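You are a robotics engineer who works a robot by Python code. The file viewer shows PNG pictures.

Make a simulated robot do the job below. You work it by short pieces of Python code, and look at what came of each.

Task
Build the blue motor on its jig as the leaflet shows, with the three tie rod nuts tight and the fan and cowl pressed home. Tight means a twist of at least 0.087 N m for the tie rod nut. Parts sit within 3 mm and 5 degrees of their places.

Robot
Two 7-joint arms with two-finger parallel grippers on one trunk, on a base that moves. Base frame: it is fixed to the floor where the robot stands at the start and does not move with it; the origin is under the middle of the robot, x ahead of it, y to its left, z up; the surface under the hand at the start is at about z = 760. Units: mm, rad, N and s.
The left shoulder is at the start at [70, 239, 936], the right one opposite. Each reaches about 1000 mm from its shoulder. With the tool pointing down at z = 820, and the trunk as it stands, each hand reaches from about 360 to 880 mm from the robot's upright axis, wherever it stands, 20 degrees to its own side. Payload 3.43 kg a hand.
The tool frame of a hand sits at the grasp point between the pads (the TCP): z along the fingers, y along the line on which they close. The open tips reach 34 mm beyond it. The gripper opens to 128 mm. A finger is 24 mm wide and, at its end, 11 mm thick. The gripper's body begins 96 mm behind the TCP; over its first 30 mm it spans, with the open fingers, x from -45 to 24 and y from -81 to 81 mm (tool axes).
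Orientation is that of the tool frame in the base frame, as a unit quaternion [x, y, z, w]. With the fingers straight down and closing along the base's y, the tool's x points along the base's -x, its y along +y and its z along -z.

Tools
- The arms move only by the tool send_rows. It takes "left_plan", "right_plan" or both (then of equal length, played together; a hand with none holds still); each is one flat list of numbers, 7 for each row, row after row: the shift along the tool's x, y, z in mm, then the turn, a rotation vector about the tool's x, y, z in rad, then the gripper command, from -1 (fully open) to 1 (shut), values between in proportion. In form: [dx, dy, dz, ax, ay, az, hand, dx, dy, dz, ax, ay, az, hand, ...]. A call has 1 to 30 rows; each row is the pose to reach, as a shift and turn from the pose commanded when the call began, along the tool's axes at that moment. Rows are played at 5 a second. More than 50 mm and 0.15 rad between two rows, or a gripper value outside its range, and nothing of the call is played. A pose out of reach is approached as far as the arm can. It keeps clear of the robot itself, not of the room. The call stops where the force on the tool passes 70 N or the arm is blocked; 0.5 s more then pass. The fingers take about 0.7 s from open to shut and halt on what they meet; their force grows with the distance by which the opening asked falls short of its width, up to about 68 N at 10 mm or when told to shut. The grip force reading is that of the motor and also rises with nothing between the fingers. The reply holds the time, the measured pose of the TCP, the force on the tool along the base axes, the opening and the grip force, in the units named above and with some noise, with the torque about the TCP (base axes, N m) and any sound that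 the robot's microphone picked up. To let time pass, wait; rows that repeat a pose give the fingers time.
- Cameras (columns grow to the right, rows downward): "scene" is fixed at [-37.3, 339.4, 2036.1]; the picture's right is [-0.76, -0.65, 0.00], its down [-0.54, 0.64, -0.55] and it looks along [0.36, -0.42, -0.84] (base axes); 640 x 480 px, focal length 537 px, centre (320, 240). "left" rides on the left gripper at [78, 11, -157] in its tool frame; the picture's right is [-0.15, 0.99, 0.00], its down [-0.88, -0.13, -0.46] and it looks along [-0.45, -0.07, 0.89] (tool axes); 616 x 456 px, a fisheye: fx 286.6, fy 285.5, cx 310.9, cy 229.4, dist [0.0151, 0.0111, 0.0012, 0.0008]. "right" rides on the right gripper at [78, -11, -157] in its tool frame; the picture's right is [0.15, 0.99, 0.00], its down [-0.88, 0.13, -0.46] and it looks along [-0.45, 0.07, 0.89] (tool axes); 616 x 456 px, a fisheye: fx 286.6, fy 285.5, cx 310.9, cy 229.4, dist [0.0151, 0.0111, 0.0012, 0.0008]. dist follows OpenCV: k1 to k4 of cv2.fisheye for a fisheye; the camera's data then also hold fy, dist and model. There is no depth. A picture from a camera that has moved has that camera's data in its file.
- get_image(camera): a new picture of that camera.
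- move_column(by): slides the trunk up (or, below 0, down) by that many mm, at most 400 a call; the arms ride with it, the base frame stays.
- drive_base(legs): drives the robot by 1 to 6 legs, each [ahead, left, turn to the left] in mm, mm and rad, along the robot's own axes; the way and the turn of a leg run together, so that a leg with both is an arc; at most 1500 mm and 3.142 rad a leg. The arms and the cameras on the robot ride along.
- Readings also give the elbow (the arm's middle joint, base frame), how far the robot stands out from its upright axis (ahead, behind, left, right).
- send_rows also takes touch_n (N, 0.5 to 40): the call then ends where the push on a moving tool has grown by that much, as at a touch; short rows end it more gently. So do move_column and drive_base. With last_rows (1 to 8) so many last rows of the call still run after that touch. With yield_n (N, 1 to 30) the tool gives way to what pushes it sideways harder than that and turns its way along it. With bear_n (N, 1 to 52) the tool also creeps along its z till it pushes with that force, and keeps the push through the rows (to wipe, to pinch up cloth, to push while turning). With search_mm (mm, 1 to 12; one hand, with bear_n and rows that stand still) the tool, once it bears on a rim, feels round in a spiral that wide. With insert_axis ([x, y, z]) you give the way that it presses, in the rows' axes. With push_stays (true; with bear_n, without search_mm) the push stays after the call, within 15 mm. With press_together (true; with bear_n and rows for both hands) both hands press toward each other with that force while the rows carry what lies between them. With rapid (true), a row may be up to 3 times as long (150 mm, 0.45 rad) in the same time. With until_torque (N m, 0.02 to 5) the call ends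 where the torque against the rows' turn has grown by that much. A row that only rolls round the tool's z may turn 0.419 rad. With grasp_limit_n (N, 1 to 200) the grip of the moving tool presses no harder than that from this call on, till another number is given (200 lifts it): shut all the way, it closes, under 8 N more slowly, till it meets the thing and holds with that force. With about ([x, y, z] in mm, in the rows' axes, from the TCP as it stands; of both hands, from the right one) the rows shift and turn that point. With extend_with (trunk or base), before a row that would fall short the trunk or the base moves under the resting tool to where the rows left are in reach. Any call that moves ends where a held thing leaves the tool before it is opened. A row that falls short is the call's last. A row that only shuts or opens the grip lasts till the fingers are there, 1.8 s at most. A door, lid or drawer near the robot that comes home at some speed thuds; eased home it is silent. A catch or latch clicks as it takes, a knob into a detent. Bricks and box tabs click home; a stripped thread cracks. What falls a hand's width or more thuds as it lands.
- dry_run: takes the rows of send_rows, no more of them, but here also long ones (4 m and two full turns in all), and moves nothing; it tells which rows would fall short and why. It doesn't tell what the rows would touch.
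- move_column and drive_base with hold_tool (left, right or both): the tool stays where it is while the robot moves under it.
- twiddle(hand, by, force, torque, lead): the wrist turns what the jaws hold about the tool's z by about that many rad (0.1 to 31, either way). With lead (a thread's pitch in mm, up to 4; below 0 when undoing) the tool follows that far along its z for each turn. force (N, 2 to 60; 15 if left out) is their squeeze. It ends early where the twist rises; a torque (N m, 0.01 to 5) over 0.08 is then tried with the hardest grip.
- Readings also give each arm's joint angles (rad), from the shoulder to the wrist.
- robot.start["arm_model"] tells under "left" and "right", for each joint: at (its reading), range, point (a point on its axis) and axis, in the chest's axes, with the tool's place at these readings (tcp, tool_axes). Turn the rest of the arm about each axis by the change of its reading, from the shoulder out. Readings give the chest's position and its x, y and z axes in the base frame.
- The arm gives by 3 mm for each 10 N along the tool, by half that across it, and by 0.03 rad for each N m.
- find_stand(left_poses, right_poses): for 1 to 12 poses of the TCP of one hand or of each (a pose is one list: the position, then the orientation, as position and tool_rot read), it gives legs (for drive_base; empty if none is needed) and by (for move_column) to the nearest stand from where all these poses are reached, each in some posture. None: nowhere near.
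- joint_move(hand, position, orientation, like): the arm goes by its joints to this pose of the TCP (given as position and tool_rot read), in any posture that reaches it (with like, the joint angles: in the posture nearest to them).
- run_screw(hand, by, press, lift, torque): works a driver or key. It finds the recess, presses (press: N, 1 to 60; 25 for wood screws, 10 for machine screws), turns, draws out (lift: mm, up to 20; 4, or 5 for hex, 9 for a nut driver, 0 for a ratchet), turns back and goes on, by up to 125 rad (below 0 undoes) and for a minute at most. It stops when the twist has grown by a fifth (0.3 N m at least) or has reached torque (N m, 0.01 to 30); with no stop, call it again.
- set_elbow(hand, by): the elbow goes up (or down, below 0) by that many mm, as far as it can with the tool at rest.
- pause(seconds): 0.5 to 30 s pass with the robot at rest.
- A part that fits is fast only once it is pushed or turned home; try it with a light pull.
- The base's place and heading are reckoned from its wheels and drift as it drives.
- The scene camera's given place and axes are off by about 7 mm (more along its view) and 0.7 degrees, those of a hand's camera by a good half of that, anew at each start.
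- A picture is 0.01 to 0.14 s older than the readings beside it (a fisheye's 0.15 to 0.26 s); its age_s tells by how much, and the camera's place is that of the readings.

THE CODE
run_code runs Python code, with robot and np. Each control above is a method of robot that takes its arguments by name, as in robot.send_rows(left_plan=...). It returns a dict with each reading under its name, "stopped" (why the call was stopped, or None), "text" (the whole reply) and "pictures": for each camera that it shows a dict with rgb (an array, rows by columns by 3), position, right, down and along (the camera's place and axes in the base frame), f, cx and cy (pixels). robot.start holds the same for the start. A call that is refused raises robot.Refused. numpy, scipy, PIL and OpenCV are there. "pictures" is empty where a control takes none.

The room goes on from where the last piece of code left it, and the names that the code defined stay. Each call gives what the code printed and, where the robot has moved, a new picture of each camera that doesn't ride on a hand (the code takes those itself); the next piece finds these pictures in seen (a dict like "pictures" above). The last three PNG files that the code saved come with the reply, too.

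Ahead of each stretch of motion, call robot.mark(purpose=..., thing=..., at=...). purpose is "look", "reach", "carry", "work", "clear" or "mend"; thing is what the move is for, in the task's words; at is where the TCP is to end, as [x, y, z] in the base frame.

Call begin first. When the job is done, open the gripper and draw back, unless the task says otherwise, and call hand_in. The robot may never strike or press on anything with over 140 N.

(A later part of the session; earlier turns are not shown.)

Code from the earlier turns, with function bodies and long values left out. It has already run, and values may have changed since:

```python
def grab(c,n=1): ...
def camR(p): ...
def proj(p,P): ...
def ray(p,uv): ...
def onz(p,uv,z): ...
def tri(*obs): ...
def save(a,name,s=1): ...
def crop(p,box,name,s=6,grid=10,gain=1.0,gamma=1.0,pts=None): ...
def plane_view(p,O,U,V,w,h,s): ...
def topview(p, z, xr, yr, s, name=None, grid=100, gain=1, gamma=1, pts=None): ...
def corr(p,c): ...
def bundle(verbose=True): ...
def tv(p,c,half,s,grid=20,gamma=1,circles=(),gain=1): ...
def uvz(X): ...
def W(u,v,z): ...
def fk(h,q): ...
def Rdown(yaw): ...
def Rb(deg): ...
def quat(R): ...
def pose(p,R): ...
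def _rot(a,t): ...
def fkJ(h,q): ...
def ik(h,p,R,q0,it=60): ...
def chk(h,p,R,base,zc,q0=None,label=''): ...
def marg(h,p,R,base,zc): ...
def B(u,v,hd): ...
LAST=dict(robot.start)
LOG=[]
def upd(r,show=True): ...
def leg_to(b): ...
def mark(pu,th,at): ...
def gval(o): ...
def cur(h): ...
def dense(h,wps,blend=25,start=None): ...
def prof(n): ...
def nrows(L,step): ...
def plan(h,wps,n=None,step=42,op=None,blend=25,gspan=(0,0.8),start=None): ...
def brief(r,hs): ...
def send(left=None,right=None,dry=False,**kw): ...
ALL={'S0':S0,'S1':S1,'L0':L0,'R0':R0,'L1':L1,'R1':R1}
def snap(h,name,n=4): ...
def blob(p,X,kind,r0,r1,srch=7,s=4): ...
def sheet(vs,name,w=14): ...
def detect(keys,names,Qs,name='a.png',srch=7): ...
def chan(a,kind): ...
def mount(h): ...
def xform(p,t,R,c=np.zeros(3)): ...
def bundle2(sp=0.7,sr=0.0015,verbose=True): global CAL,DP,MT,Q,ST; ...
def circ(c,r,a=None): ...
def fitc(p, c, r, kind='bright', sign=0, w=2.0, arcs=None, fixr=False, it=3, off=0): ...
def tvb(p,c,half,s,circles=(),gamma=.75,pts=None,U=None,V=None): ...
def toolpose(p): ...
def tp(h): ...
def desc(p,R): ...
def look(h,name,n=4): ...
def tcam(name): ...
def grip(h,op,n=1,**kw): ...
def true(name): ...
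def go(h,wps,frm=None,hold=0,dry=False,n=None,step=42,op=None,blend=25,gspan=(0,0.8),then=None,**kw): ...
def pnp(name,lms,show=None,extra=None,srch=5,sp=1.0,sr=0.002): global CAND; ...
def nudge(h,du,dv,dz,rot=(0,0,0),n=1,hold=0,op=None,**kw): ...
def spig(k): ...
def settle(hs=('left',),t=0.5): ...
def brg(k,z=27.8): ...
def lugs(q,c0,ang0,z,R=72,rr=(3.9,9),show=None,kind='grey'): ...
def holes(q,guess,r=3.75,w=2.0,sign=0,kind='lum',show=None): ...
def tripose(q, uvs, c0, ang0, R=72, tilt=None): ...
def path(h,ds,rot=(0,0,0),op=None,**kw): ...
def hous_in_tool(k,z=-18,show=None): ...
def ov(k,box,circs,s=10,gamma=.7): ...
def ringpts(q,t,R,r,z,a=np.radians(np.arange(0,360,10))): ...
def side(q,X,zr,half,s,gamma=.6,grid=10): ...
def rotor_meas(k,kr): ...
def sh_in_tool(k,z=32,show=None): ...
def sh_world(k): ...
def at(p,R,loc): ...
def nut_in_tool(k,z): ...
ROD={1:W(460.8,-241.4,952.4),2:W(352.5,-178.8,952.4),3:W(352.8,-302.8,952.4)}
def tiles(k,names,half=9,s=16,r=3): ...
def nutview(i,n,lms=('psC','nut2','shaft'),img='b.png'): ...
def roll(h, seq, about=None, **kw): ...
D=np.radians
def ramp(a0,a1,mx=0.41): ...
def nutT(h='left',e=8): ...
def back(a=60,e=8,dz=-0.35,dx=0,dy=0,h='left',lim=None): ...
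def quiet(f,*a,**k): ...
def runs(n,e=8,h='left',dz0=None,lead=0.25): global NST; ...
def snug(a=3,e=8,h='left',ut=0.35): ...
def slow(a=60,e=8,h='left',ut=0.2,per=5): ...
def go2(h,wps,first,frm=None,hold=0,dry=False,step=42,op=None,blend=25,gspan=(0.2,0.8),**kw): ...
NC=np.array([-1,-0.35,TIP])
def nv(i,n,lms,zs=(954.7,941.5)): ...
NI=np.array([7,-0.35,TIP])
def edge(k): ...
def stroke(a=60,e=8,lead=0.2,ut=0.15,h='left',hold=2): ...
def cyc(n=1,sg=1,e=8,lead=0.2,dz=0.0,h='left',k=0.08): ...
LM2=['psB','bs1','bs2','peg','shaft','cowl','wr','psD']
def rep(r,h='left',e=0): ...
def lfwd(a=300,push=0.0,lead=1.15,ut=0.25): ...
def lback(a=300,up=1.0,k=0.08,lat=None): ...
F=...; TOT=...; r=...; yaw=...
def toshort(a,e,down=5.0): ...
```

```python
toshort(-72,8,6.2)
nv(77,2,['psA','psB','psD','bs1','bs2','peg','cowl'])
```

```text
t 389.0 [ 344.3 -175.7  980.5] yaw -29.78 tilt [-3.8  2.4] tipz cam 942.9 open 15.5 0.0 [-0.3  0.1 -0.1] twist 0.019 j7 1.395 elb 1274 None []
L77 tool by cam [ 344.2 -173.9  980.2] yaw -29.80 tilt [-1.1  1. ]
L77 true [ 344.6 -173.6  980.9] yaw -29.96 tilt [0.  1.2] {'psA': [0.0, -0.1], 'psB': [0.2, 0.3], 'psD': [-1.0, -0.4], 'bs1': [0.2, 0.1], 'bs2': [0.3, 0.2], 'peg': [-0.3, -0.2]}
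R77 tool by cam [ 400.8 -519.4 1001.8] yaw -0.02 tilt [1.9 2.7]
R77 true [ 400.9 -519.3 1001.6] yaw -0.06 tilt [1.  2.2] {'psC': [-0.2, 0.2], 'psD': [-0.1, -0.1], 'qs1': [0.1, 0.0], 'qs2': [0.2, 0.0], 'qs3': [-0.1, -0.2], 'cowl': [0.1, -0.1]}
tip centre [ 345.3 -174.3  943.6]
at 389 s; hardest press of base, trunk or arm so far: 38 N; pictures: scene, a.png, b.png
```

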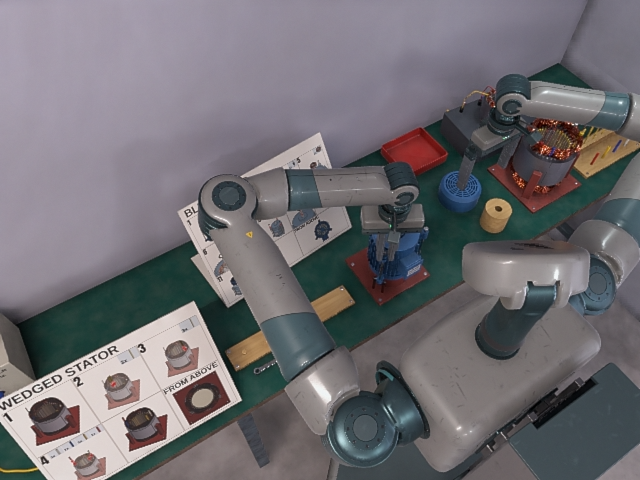

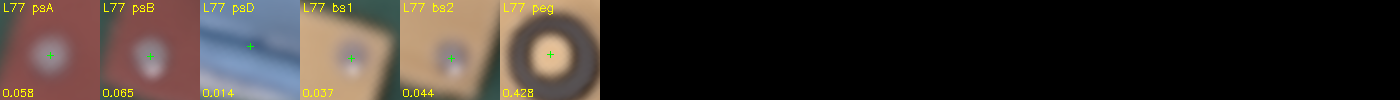

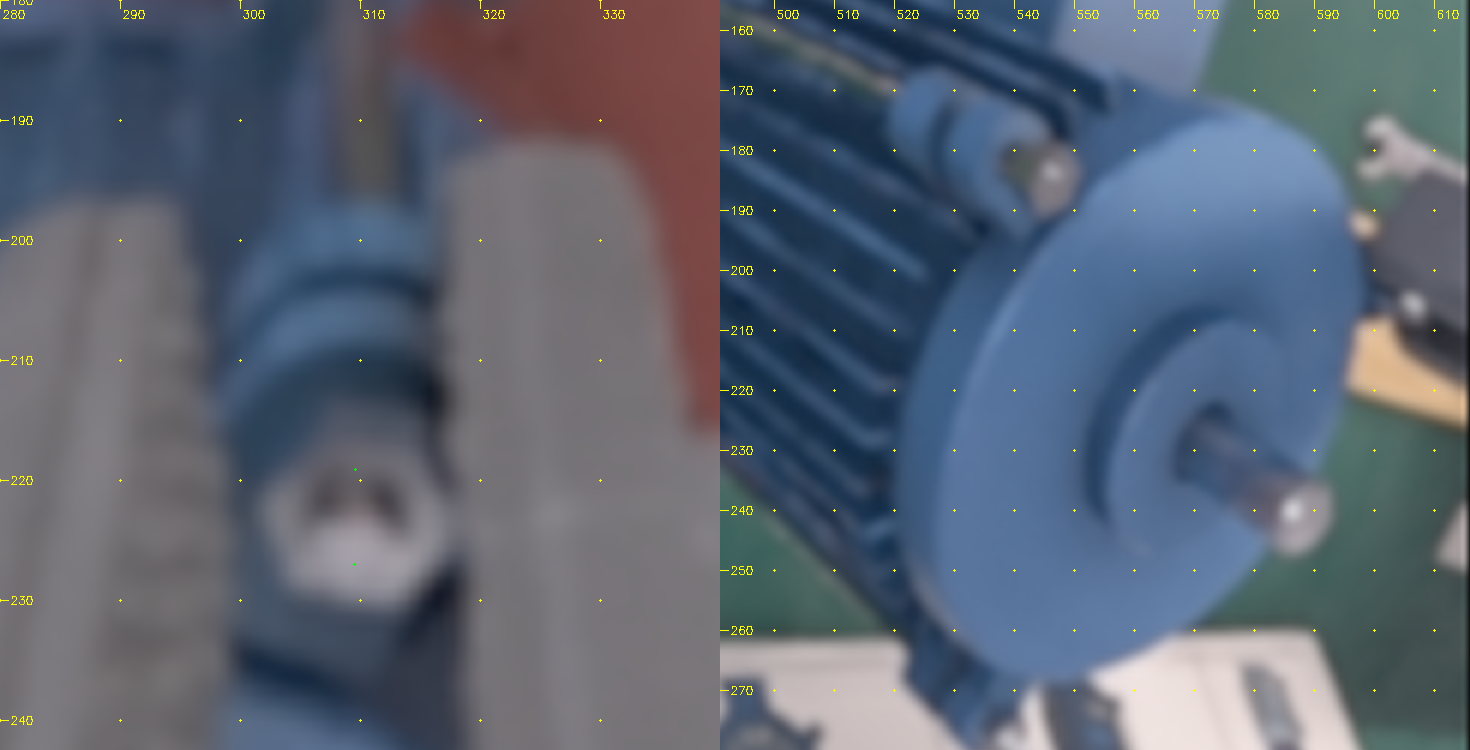

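```python
r=quiet(roll,'left',[(0,0,15.5,0,0.4),(0,0,0,0,0.4)],grasp_limit_n=20); rep(r,e=8)
assert 8.3<LAST['left_opening']<10.6
r=quiet(stroke,60,e=8); rep(r,e=8); TOT+=72
for i in range(2):
    r,T,F=cyc(3,1,e=8,dz=0.05); TOT+=180
    if r['stopped'] or abs(T)>0.09 or np.linalg.norm(F)>10 or not 8.3<LAST['left_opening']<10.6: print('check'); break
print(TOT)
nv(78,2,['psA','psB','bs1','bs2','peg'])
```

```text
t 389.9 [ 344.3 -175.4  980.1] yaw -29.78 tilt [-3.8  2.4] tipz cam 942.5 open 9.5 30.5 [-0.3  0.1 -0.1] twist -0.011 j7 1.393 elb 1274 None []
t 391.3 [ 352.6 -170.8  980.6] yaw -90.11 tilt [0.7 4.4] tipz cam 942.6 open 9.2 29.7 [-0.6  1.8  0. ] twist 0.016 j7 0.339 elb 1250 None []
t 399.6 [ 352.6 -170.3  980.8] yaw -90.02 tilt [0.3 7.2] open 9.0 38.8 [-0.6  1.8  0. ] twist 0.006 elb 1250 None []
t 408.3 [ 352.6 -170.7  980.6] yaw -89.70 tilt [0.7 4.4] open 9.1 38.7 [-0.6  1.8  0. ] twist -0.004 elb 1250 None []
1632
L78 tool by cam [ 351.7 -168.8  979.9] yaw -89.75 tilt [-1.8  4.4]
L78 true [ 352.8 -169.2  978.3] yaw -89.28 tilt [-1.   3.1] {'psA': [0.1, -0.2], 'psB': [0.2, 0.2], 'bs1': [0.2, -0.4], 'bs2': [0.0, -0.0], 'peg': [-0.7, 0.6]}
R78 tool by cam [ 400.7 -519.5 1001.7] yaw -0.02 tilt [1.9 2.8]
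R78 true [ 401.  -519.4 1001.5] yaw -0.04 tilt [1.5 2.3] {'psC': [-0.1, 0.3], 'psD': [-0.2, -0.1], 'qs1': [0.1, 0.0], 'qs2': [0.3, 0.2], 'qs3': [-0.1, -0.2], 'cowl': [0.0, -0.1]}
tip centre [ 352.5 -170.1  941. ]
at 408 s; hardest press of base, trunk or arm so far: 38 N; pictures: scene, a.png, b.png
```

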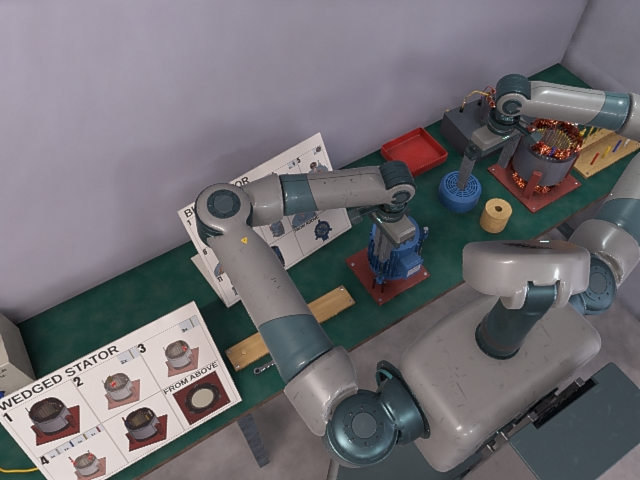

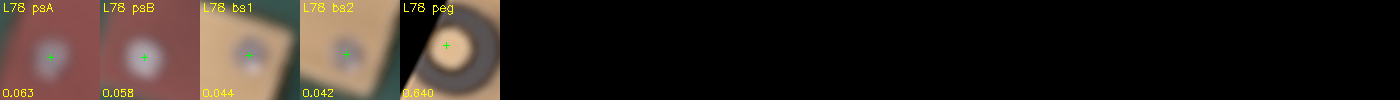

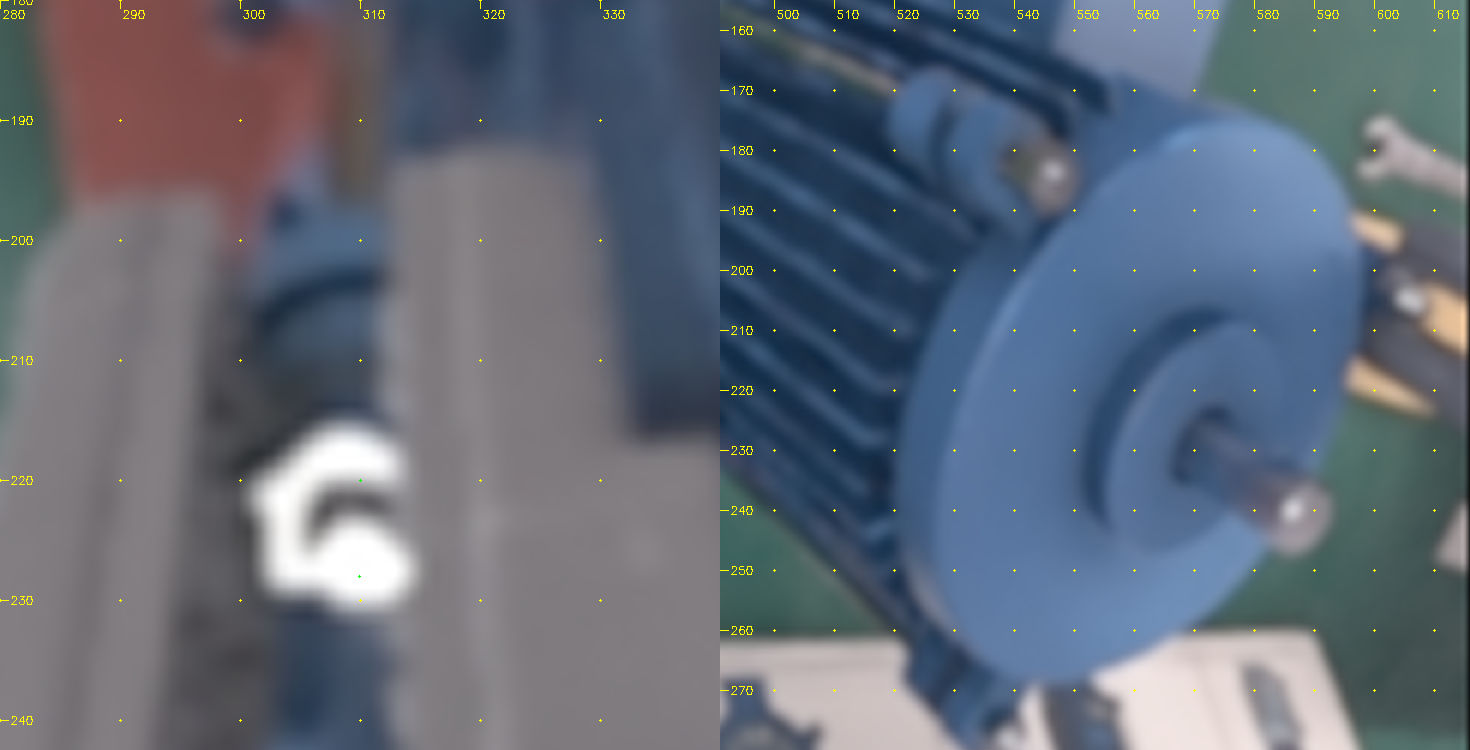

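```python
def nutT(h='left',e=8):
    p,R=cur(h); F=np.array(LOG[-1].get(h+'_mean force') or LAST[h+'_wrist_force']); T=np.array(LAST[h+'_ft_torque'])
    return (T+np.cross(R@[e/1000,0,0],F))[2], R.T@F
def edge2(k):
    c=ALL[k]['rgb'].astype(float).mean(-1); out=[]
    for y in range(238,248):
        v=c[y,523:533]; lo,hi=v[:2].mean(),v[-2:].mean(); out.append(522.5+((hi-v)/(hi-lo)).sum())
    return round(float(np.mean(out)),2)
print({k:edge2(k) for k in ('R48','R58','R67','R69','R77','R78')})
def finals(n,e,ref,fn):
    global TOT
    for i in range(n):
        T,F=nutT('left',e)
        r=quiet(back,e=e,dx=0.08*F[0],dy=0.08*F[1],dz=-0.2); rep(r,e=e)
        if r['stopped'] or not 8.3<LAST['left_opening']<10.6: print('odd grip'); return
        r=quiet(stroke,e=e,ut=0.2); T,F=rep(r,e=e); TOT+=60
        quiet(look,'right','Rt',4); ed=fn('Rt'); print(TOT,'edge',ed)
        if r['stopped'] or abs(T)>0.09 or np.linalg.norm(F)>12 or ed>ref+0.9: return
finals(4,8,edge2('R78'),edge2)
```

```text
{'R48': 526.91, 'R58': 527.32, 'R67': 527.85, 'R69': 527.29, 'R77': 526.87, 'R78': 526.78}
t 410.3 [ 345.4 -175.4  980.3] yaw -29.78 tilt [-1.6  4.2] tipz cam 941.7 open 9.0 41.4 [-0.7 -1.2  0. ] twist 0.009 j7 1.395 elb 1272 None []
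t 411.6 [ 352.3 -170.2  979.9] yaw -90.18 tilt [0. 0.] tipz cam 942.1 open 9.0 40.9 [-2.6  2.1  0.2] twist 0.013 j7 0.335 elb 1244 None []
1692 edge 526.86
t 414.2 [ 344.6 -173.3  979. ] yaw -29.89 tilt [-3.2  8.4] tipz cam 942.6 open 9.0 40.4 [ 0.4  0.4 -1.2] twist -0.033 j7 1.395 elb 1271 None []
t 415.6 [ 351.3 -169.9  979.2] yaw -90.27 tilt [-0.9  5.6] tipz cam 942.9 open 9.0 40.5 [-1.1 -1.5 -1.1] twist 0.022 j7 0.332 elb 1245 None []
1752 edge 526.79
t 417.3 [ 344.8 -174.8  979.8] yaw -29.78 tilt [-1.2  8.2] tipz cam 943.5 open 9.0 41.9 [-0.1 -0.1 -2.3] twist 0.001 j7 1.398 elb 1270 None []
t 418.6 [ 351.7 -170.3  980. ] yaw -89.86 tilt [2.3 3.2] tipz cam 942.1 open 9.0 41.6 [-3.   0.4  0.2] twist 0.027 j7 0.342 elb 1248 None []
1812 edge 526.96
t 420.5 [ 345.9 -174.9  980.3] yaw -29.78 tilt [-1.4  6.2] tipz cam 942.2 open 9.1 40.0 [-0.  -0.5  0.1] twist 0.004 j7 1.395 elb 1268 None []
t 421.8 [ 350.4 -171.3  979.9] yaw -78.20 tilt [-1.5  5.5] tipz cam 943.4 open 9.1 40.8 [ 0.2 -0.6 -0.2] twist -0.195 j7 0.548 elb 1250 stopped in row 4 (left hand): the torque grew by the amount asked; the commanded pose is now the measured one ['stopped in row 4 (left hand)']
1872 edge 527.0
at 422 s; hardest press of base, trunk or arm so far: 38 N; pictures: scene
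```

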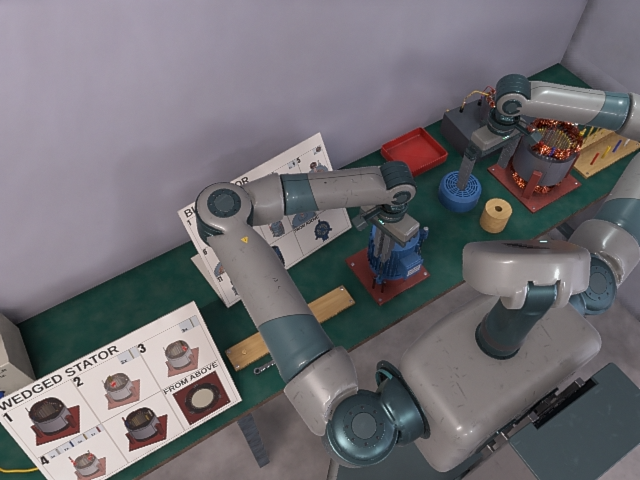

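```python
def snug(a=3,e=8,h='left',ut=None):
    n=max(2,int(np.ceil(a/2))); seq=[(D(a)*(i+1)/n,0,None) for i in range(n)]; seq+=[seq[-1]]*2
    r=quiet(roll,h,seq,about=[-e,0,0],**({} if ut is None else dict(until_torque=ut))); return rep(r,h,e)
T,F=snug(6)
```

```text
t 423.0 [ 349.9 -170.   980.8] yaw -83.07 tilt [-1.8  8.3] tipz cam 942.9 open 9.1 40.6 [1.2 0.3 0.1] twist 0.158 j7 0.461 elb 1249 None []
at 423 s; hardest press of base, trunk or arm so far: 38 N; pictures: scene
```

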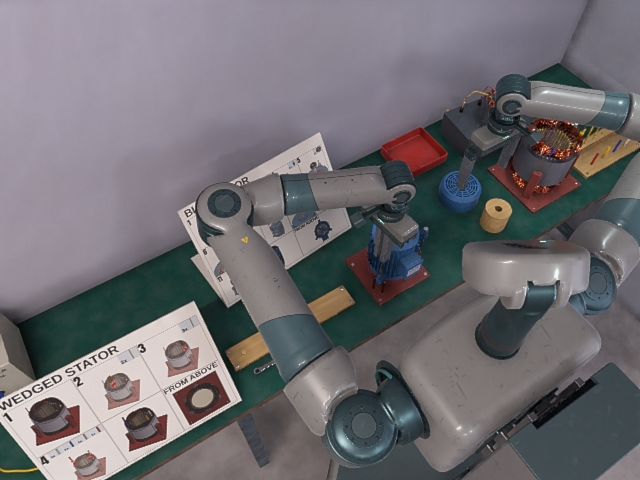

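```python
T,F=snug(4)
```

```text
t 423.9 [ 350.4 -170.2  980.7] yaw -87.08 tilt [1.2 8.9] tipz cam 943.2 open 9.3 40.9 [ 2.2 -1.4  0.2] twist 0.211 j7 0.393 elb 1248 None []
at 424 s; hardest press of base, trunk or arm so far: 38 N; pictures: scene
```

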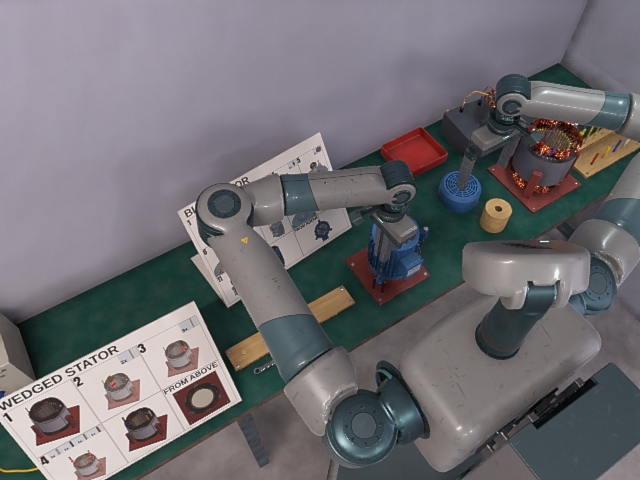

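```python
p0,R0_=tp('left'); p0[2]=980.3
ROD[3]=W(353.4,-303.0,954.7)
tgt=at(W(353.4,-303.0,958),Rb(45),NC)
wps=[(p0+[0,0,26],R0_),(W(338,-240,1012),Rb(-20)),(tgt+[0,0,12],Rb(45)),(tgt,Rb(45))]
mark('reach','tie rod nut',tgt-[0,0,7])
r=go2('left',wps,15.5,op=16,hold=2,step=48,blend=10)
LM3=['psD','psC','cowl','bs2','peg','wr']
nv(79,3,LM3)
```

```text
22 rows
t 428.9 stopped: None
  left uvz [ 352.3 -302.4  995.3] yaw 44.25 tilt(u,v mrad) [ 2.1 -3.4] F [-0.8  1.  -0.6] T [0.02 0.01 0.  ] open 15.6 grip 0.1 q [ 1.94 -0.22 -1.74  1.66  1.92 -1.29  2.57] elb [ 392.   25. 1312.]
   left_mean force : [0.45, 0.03, -0.47]
   right_mean force : [0.34, 0.16, -0.17]
   left joints allow a turn about the tool's z of : [5.585, -0.524]
   hardest press of base, trunk or arm so far : 38 N
L79 tool by cam [ 350.7 -302.3  995.7] yaw 44.22 tilt [ 0.2 -2.6]
L79 true [ 352.  -302.4  994.6] yaw 44.22 tilt [ 2.3 -4.5] {'psD': [-0.1, 0.3], 'psC': [0.2, 0.4], 'cowl': [-0.1, -0.2], 'bs2': [-0.1, -0.4], 'peg': [0.1, -0.2], 'wr': [-0.1, 0.1]}
R79 tool by cam [ 400.6 -519.3 1001.8] yaw -0.01 tilt [2.1 2.6]
R79 true [ 400.8 -519.1 1001.8] yaw -0.06 tilt [1.6 2.2] {'psC': [-0.1, 0.5], 'psD': [-0.2, -0.1], 'qs1': [0.1, -0.1], 'qs2': [0.3, 0.1], 'qs3': [-0.2, -0.2], 'cowl': [0.1, -0.2]}
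tip centre [ 353.  -302.1  957.3]
at 429 s; hardest press of base, trunk or arm so far: 38 N; pictures: scene, a.png, b.png
```

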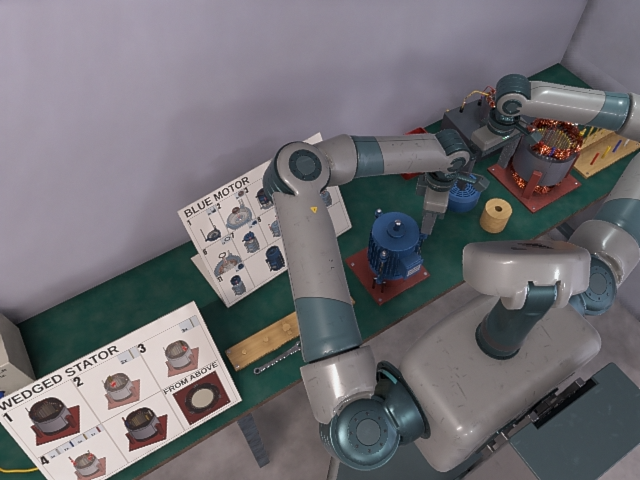

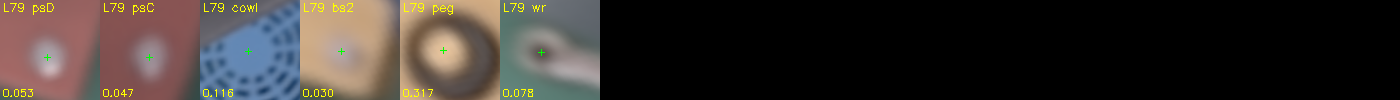

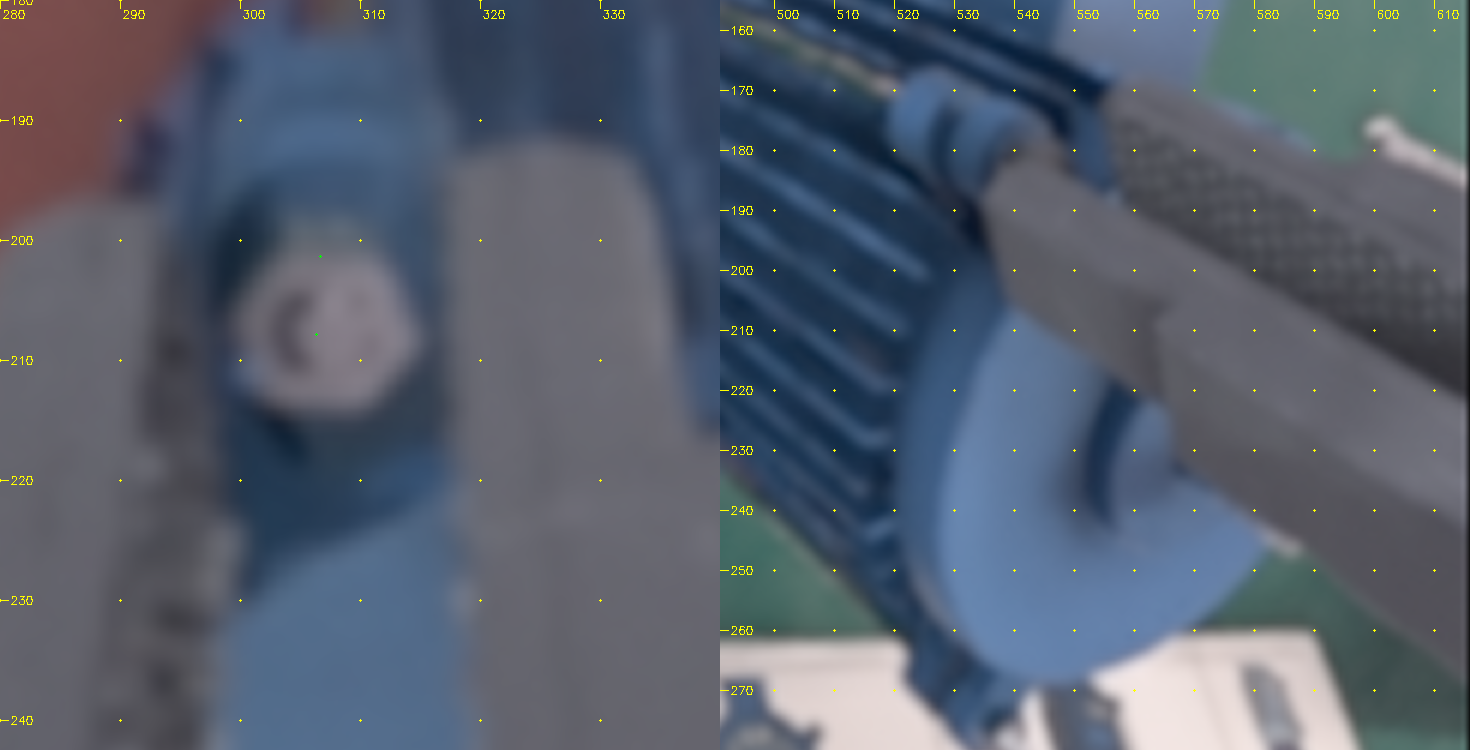

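```python
nl=onz(tcam('L79'),(307.6,207.6),39.9)[0]; dx,dy=nl[0]+1,nl[1]+0.35; print(dx,dy)
r=quiet(roll,'left',[(0,3.5,16,dx,dy),(0,6.9,16,dx,dy),(0,6.9,16,dx,dy),(0,6.9,0,dx,dy)],grasp_limit_n=16); rep(r)
mark('work','tie rod nut',cur('left')[0])
TOT=15
if 8.3<LAST['left_opening']<10.4:
    r,T,F=lfwd(300,push=0.8); TOT+=300
    for i,up in enumerate((0.7,0.96,0.85)):
        if r['stopped'] or np.linalg.norm(F)>8: print('check');break
        r,T,F=lback(300,up=up)
        if r['stopped'] or not 8.0<LAST['left_opening']<10.4 or np.linalg.norm(F)>8: print('check');break
        r,T,F=lfwd(300); TOT+=300
print(TOT)
look('left','L80',6);look('right','R80',6)
save(np.hstack([crop(ALL[k],(285,185,335,235),None,s=14,gamma=.8) for k in ('L75','L80')]),'b.png')
```

```text
0.4099229820848791 0.0790848359717028
t 430.4 [ 351.  -303.5  988.4] yaw 44.25 tilt [-0.7 -2.7] tipz cam 950.7 open 8.9 39.6 [0.  0.1 0.3] twist -0.010 j7 2.574 elb 1311 None []
t 433.9 [ 352.2 -304.8  988.6] yaw 104.15 tilt [-1.  -1.8] tipz cam 950.0 open 8.9 39.0 [ 0.8 -1.9 -3.2] twist -0.010 j7 -2.594 elb 1206 None []
t 438.5 [ 351.1 -303.1  987.3] yaw 44.36 tilt [-3.4 -2.1] tipz cam 950.1 open 8.9 34.2 [-0.3  0.3 -0.1] twist 0.020 j7 2.576 elb 1309 None []
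t 441.8 [ 352.4 -304.6  986.3] yaw 104.47 tilt [-1.  -1.8] tipz cam 948.1 open 8.9 34.3 [-1.9 -2.7 -2.5] twist 0.030 j7 -2.59 elb 1203 None []
t 446.6 [ 351.5 -303.8  987. ] yaw 44.25 tilt [-2.7  0.7] tipz cam 948.8 open 9.0 32.7 [-0.2  0.7  0. ] twist 0.000 j7 2.573 elb 1306 None []
t 450.3 [ 352.7 -304.1  984.6] yaw 104.31 tilt [-2.7 -0.8] tipz cam 949.2 open 9.0 32.2 [ 0.3 -1.5  0.2] twist 0.020 j7 -2.587 elb 1204 None []
t 454.9 [ 351.4 -303.6  987.4] yaw 44.61 tilt [-2.4 -3.8] tipz cam 949.2 open 9.0 31.3 [-0.1  1.1  0. ] twist -0.010 j7 2.583 elb 1304 None []
t 458.2 [ 351.6 -303.5  986.9] yaw 104.56 tilt [ 1.8 -1. ] tipz cam 949.2 open 9.0 30.8 [-1.2  0.5 -0.2] twist 0.020 j7 -2.585 elb 1201 None []
1215
L80 tool by cam [ 353.4 -302.9  986.5] yaw 104.49 tilt [ 3.  -1.3]
R80 tool by cam [ 400.7 -519.2 1001.9] yaw -0.02 tilt [2.1 2.6]
at 458 s; hardest press of base, trunk or arm so far: 38 N; pictures: scene, b.png
```

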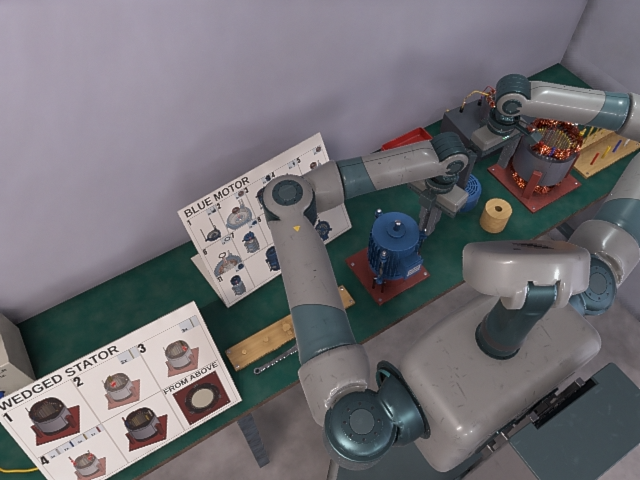

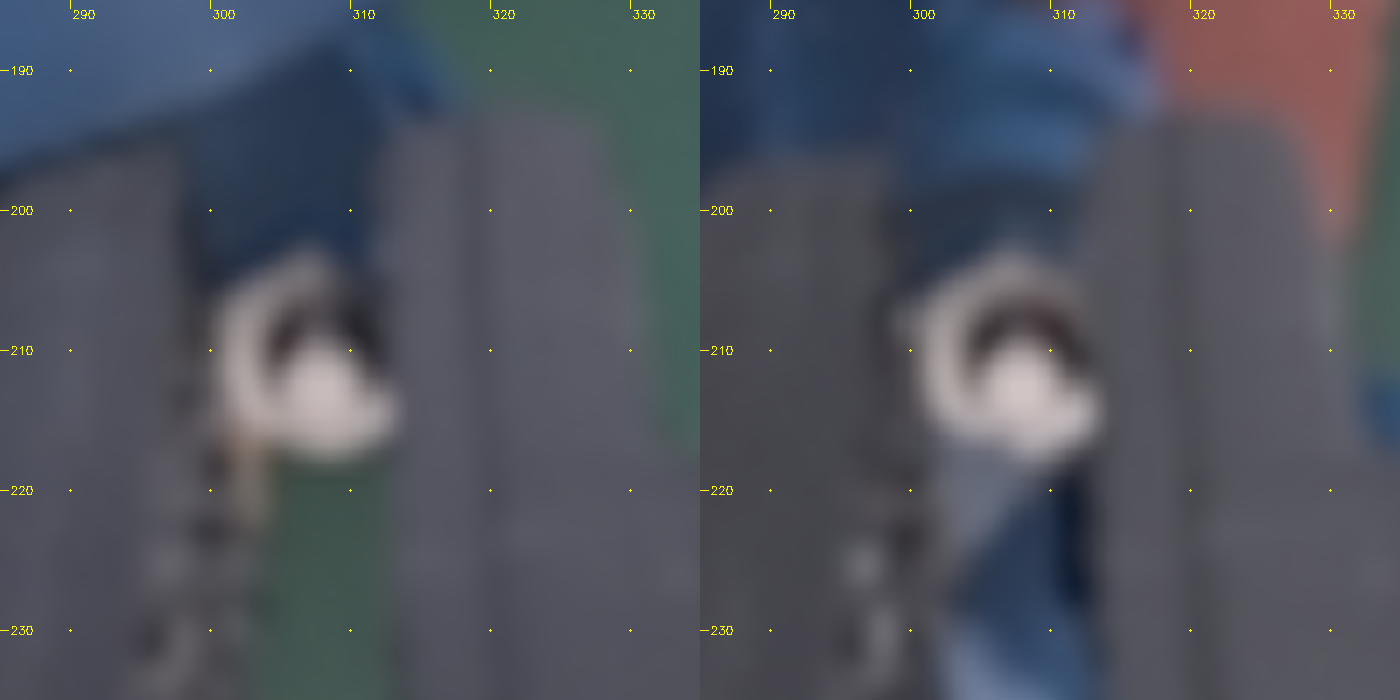

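```python
toshort(165,-8,5.4)
nv(81,3,['psD','psC','cowl','qs1','shaft','psB'])
```

```text
t 461.6 [ 351.9 -311.6  982.5] yaw -90.43 tilt [ 0.4 -2.8] tipz cam 944.4 open 15.0 0.1 [-0.4 -0.6 -0.1] twist -0.055 j7 0.274 elb 1237 None []
L81 tool by cam [ 351.5 -311.1  981.7] yaw -90.54 tilt [ 0.9 -2.6]
L81 true [ 353.1 -311.4  980.4] yaw -90.70 tilt [-0.1  1.7] {'psD': [-0.3, -1.2], 'shaft': [0.1, 0.1], 'psB': [0.1, 0.1]}
R81 tool by cam [ 400.8 -519.2 1001.8] yaw -0.01 tilt [1.9 2.6]
R81 true [ 400.8 -519.3 1001.7] yaw -0.05 tilt [1.3 2.1] {'psC': [-0.1, 0.5], 'psD': [-0.2, -0.2], 'qs1': [0.2, -0.0], 'qs2': [0.2, 0.1], 'qs3': [-0.2, -0.2], 'cowl': [-0.0, -0.2]}
tip centre [ 352.8 -312.3  943.1]
at 462 s; hardest press of base, trunk or arm so far: 38 N; pictures: scene, a.png, b.png
```

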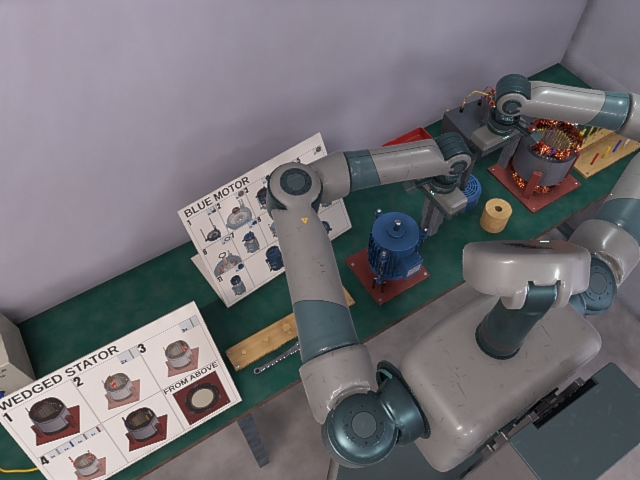

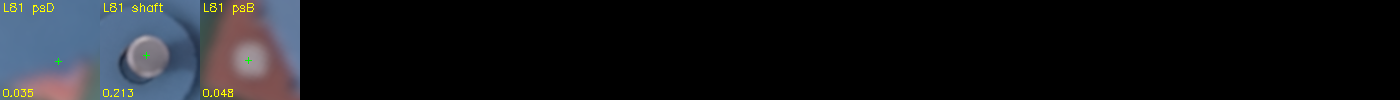

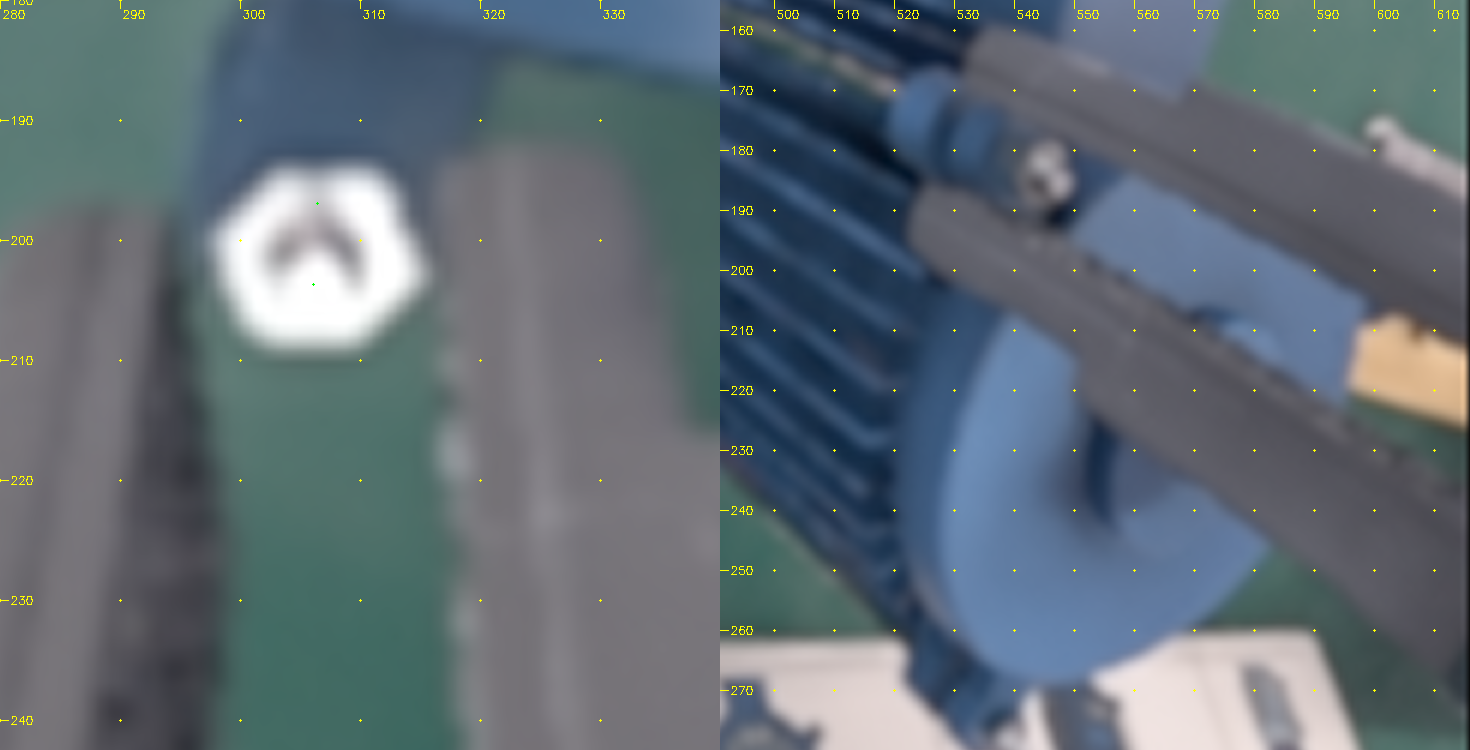

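```python
nl=onz(tcam('L81'),(306.4,201.4),31.3)[0]; dx,dy=nl[0]-7,nl[1]+0.35; print(dx,dy)
r=quiet(roll,'left',[(0,0.4,15.5,dx,dy),(0,0.4,0,dx,dy)],grasp_limit_n=20); rep(r,e=-8)
assert 8.3<LAST['left_opening']<10.6
r=quiet(stroke,60,e=-8); rep(r,e=-8); TOT+=75
for n in (3,3,2):
    r,T,F=cyc(n,1,e=-8,dz=0.03); TOT+=60*n
    if r['stopped'] or abs(T)>0.09 or np.linalg.norm(F)>10 or not 8.3<LAST['left_opening']<10.6: print('check'); break
print(TOT)
nv(82,3,['psC','shaft','psB'])
print(edge('R82'))
```

```text
0.8056807504934369 0.5603943157288981
t 462.3 [ 351.3 -311.7  979.6] yaw -90.43 tilt [-1.2 -1.6] tipz cam 944.1 open 10.4 14.7 [ 0.3 -2.1 -0.3] twist -0.027 j7 0.272 elb 1238 None []
t 463.6 [ 345.8 -306.7  980.6] yaw -150.51 tilt [-4.7 -4.3] tipz cam 942.1 open 9.0 35.3 [0.1 1.1 0.1] twist -0.001 j7 -0.749 elb 1224 None []
t 471.7 [ 344.9 -305.3  979.1] yaw -150.52 tilt [-1.  -2.6] open 8.9 38.4 [-0.6  1.1 -0.1] twist -0.001 elb 1226 None []
t 479.6 [ 345.  -305.2  979.1] yaw -150.63 tilt [-1.  -2.6] open 8.9 38.1 [-0.9  0.5  0.5] twist 0.074 elb 1220 None []
t 485.3 [ 344.8 -305.3  979. ] yaw -150.63 tilt [0. 0.] open 8.9 39.1 [-1.1  1.  -2.5] twist 0.038 elb 1220 None []
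1770
L82 tool by cam [ 344.4 -305.9  980.3] yaw -150.64 tilt [-2.4 -0.1]
L82 true [ 346.2 -306.2  979.3] yaw -150.48 tilt [2.6 3.3] {'psC': [-0.1, -0.4], 'shaft': [0.1, 0.1]}
R82 tool by cam [ 400.7 -519.2 1001.9] yaw -0.02 tilt [2.1 2.7]
R82 true [ 400.5 -519.4 1001.8] yaw -0.05 tilt [0.7 2.3] {'psC': [-0.0, 0.6], 'psD': [-0.3, -0.1], 'qs1': [0.1, -0.1], 'qs2': [0.2, -0.6], 'qs3': [-0.2, 0.2], 'cowl': [0.1, 0.1]}
tip centre [ 345.3 -306.3  942. ]
code128:4: RuntimeWarning: divide by zero encountered in divide
  v=c[y,590:606]; lo,hi=v[:3].mean(),v[-3:].mean(); out.append(589.5+((hi-v)/(hi-lo)).sum())
numpy/_core/_methods.py:51: RuntimeWarning: invalid value encountered in reduce
  return umr_sum(a, axis, dtype, out, keepdims, initial, where)
nan
at 485 s; hardest press of base, trunk or arm so far: 38 N; pictures: scene, a.png, b.png
```

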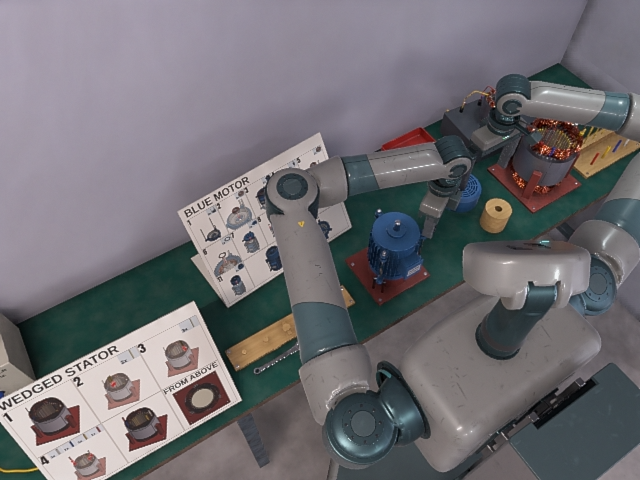

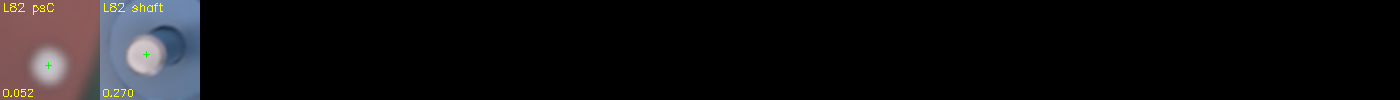

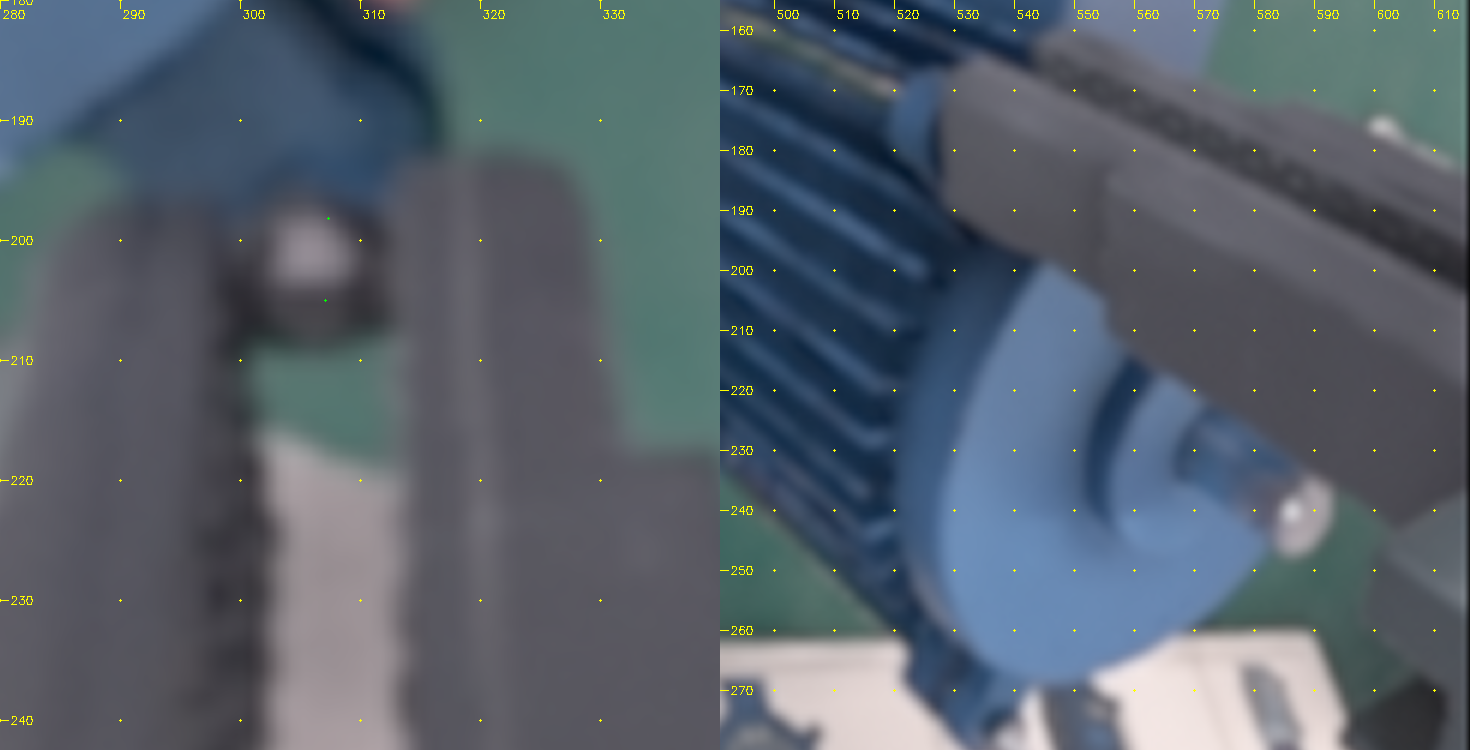

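```python
def slowfinals(n,e,dz0=-0.1):
    global TOT
    for i in range(n):
        T,F=nutT('left',e)
        r=quiet(back,e=e,dx=0.08*F[0],dy=0.08*F[1],dz=dz0 if i==0 else -0.1); rep(r,e=e)
        if r['stopped'] or not 8.3<LAST['left_opening']<10.6: print('odd grip'); return
        r=quiet(slow,60,e=e,ut=0.2,per=7.5); T,F=rep(r,e=e); TOT+=60; print(TOT)
        if r['stopped'] or abs(T)>0.16 or np.linalg.norm(F)>12: return
slowfinals(4,-8,dz0=-0.9)
```

```text
t 487.2 [ 351.6 -310.5  980.3] yaw -90.43 tilt [-2.8 -0.4] tipz cam 943.1 open 8.9 40.8 [ 0.2  0.4 -0.5] twist 0.063 j7 0.276 elb 1236 None []
t 490.1 [ 345.2 -306.4  979.7] yaw -150.17 tilt [0. 0.] tipz cam 944.1 open 8.9 41.0 [ 1.6 -0.5  0.1] twist 0.126 j7 -0.738 elb 1224 None []
1830
t 492.1 [ 353.4 -310.9  980.6] yaw -90.59 tilt [-2.8 -0.4] tipz cam 942.4 open 9.2 33.5 [ 0.1 -0.6  0. ] twist 0.065 j7 0.271 elb 1233 None []
t 493.7 [ 348.4 -310.2  980.8] yaw -109.93 tilt [-4.2  1.5] tipz cam 943.6 open 9.2 33.1 [ 1.2 -1.1 -0.3] twist 0.071 j7 -0.058 elb 1230 stopped in row 4 (left hand): the torque grew by the amount asked; the commanded pose is now the measured one ['stopped in row 4 (left hand)']
1890
at 494 s; hardest press of base, trunk or arm so far: 38 N; pictures: scene
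```

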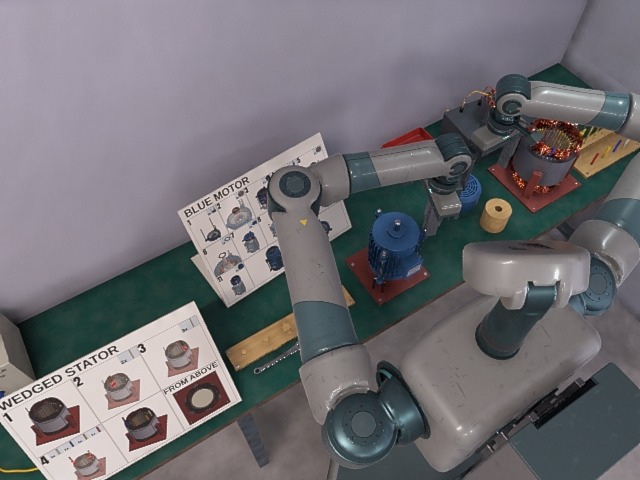

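```python
T,F=snug(5,e=-8)
```

```text
t 494.7 [ 347.8 -310.   980.8] yaw -114.49 tilt [-5.5  3.1] tipz cam 941.9 open 9.6 35.1 [ 0.2  0.4 -0.2] twist 0.203 j7 -0.134 elb 1228 None []
at 495 s; hardest press of base, trunk or arm so far: 38 N; pictures: scene
```

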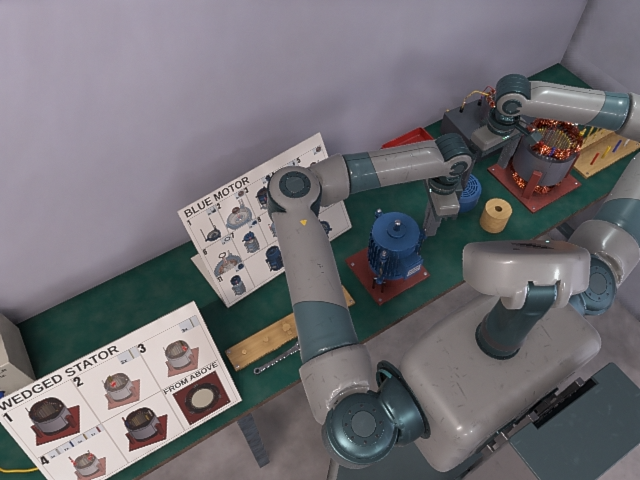

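```python
p0,R0_=tp('left'); p0[2]=980.3
ROD[1]=W(461.1,-240.8,954.7)
tgt=at(W(461.1,-240.8,957),Rb(33),NI)
wps=[(p0+[0,0,27],R0_),(W(425,-300,1014),Rb(-40)),(tgt+[0,0,14],Rb(33)),(tgt,Rb(33))]
mark('reach','tie rod nut',tgt-[0,0,14])
r=go2('left',wps,15.5,hold=2,step=48,blend=10)
LM1=['bs1','bs2','peg','cowl','wr','qs1','shaft','psC']
nv(83,1,LM1)
save(ALL['L83']['rgb'],'c.png',2)
```

```text
24 rows
t 500.0 stopped: None
  left uvz [ 466.8 -235.2  995.9] yaw 32.60 tilt(u,v mrad) [ 8.9 -0.2] F [-0.8  0.1 -0.1] T [ 0.01 -0.06 -0.03] open 15.4 grip 0.0 q [ 1.85 -0.04 -1.74  1.54  1.85 -1.4   2.11] elb [ 420.   99. 1284.]
   left_mean force : [-0.04, 0.01, -0.09]
   right_mean force : [0.0, 0.12, -0.15]
   left joints allow a turn about the tool's z of : [5.061, -1.222]
   hardest press of base, trunk or arm so far : 38 N
L83 tool by cam [ 466.9 -235.5  994.4] yaw 32.59 tilt [ 8.8 -2.7]
L83 true [ 466.3 -236.5  994.7] yaw 32.60 tilt [9.9 0.3] {'bs1': [0.1, -0.1], 'bs2': [0.1, 0.2], 'peg': [-0.0, -0.1], 'cowl': [-0.2, -0.1], 'wr': [-0.1, 0.1], 'shaft': [-0.2, -0.1], 'psC': [0.6, 0.3]}
R83 tool by cam [ 400.7 -519.2 1001.8] yaw -0.02 tilt [2.1 2.7]
R83 true [ 400.8 -519.3 1001.7] yaw -0.06 tilt [1.5 2.2] {'psC': [-0.1, 0.3], 'psD': [-0.2, -0.1], 'qs1': [0.1, 0.0], 'qs2': [0.2, 0.1], 'qs3': [-0.2, -0.2], 'cowl': [0.0, -0.1]}
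tip centre [ 467.7 -236.3  957.4]
at 500 s; hardest press of base, trunk or arm so far: 38 N; pictures: scene, a.png, b.png, c.png
```

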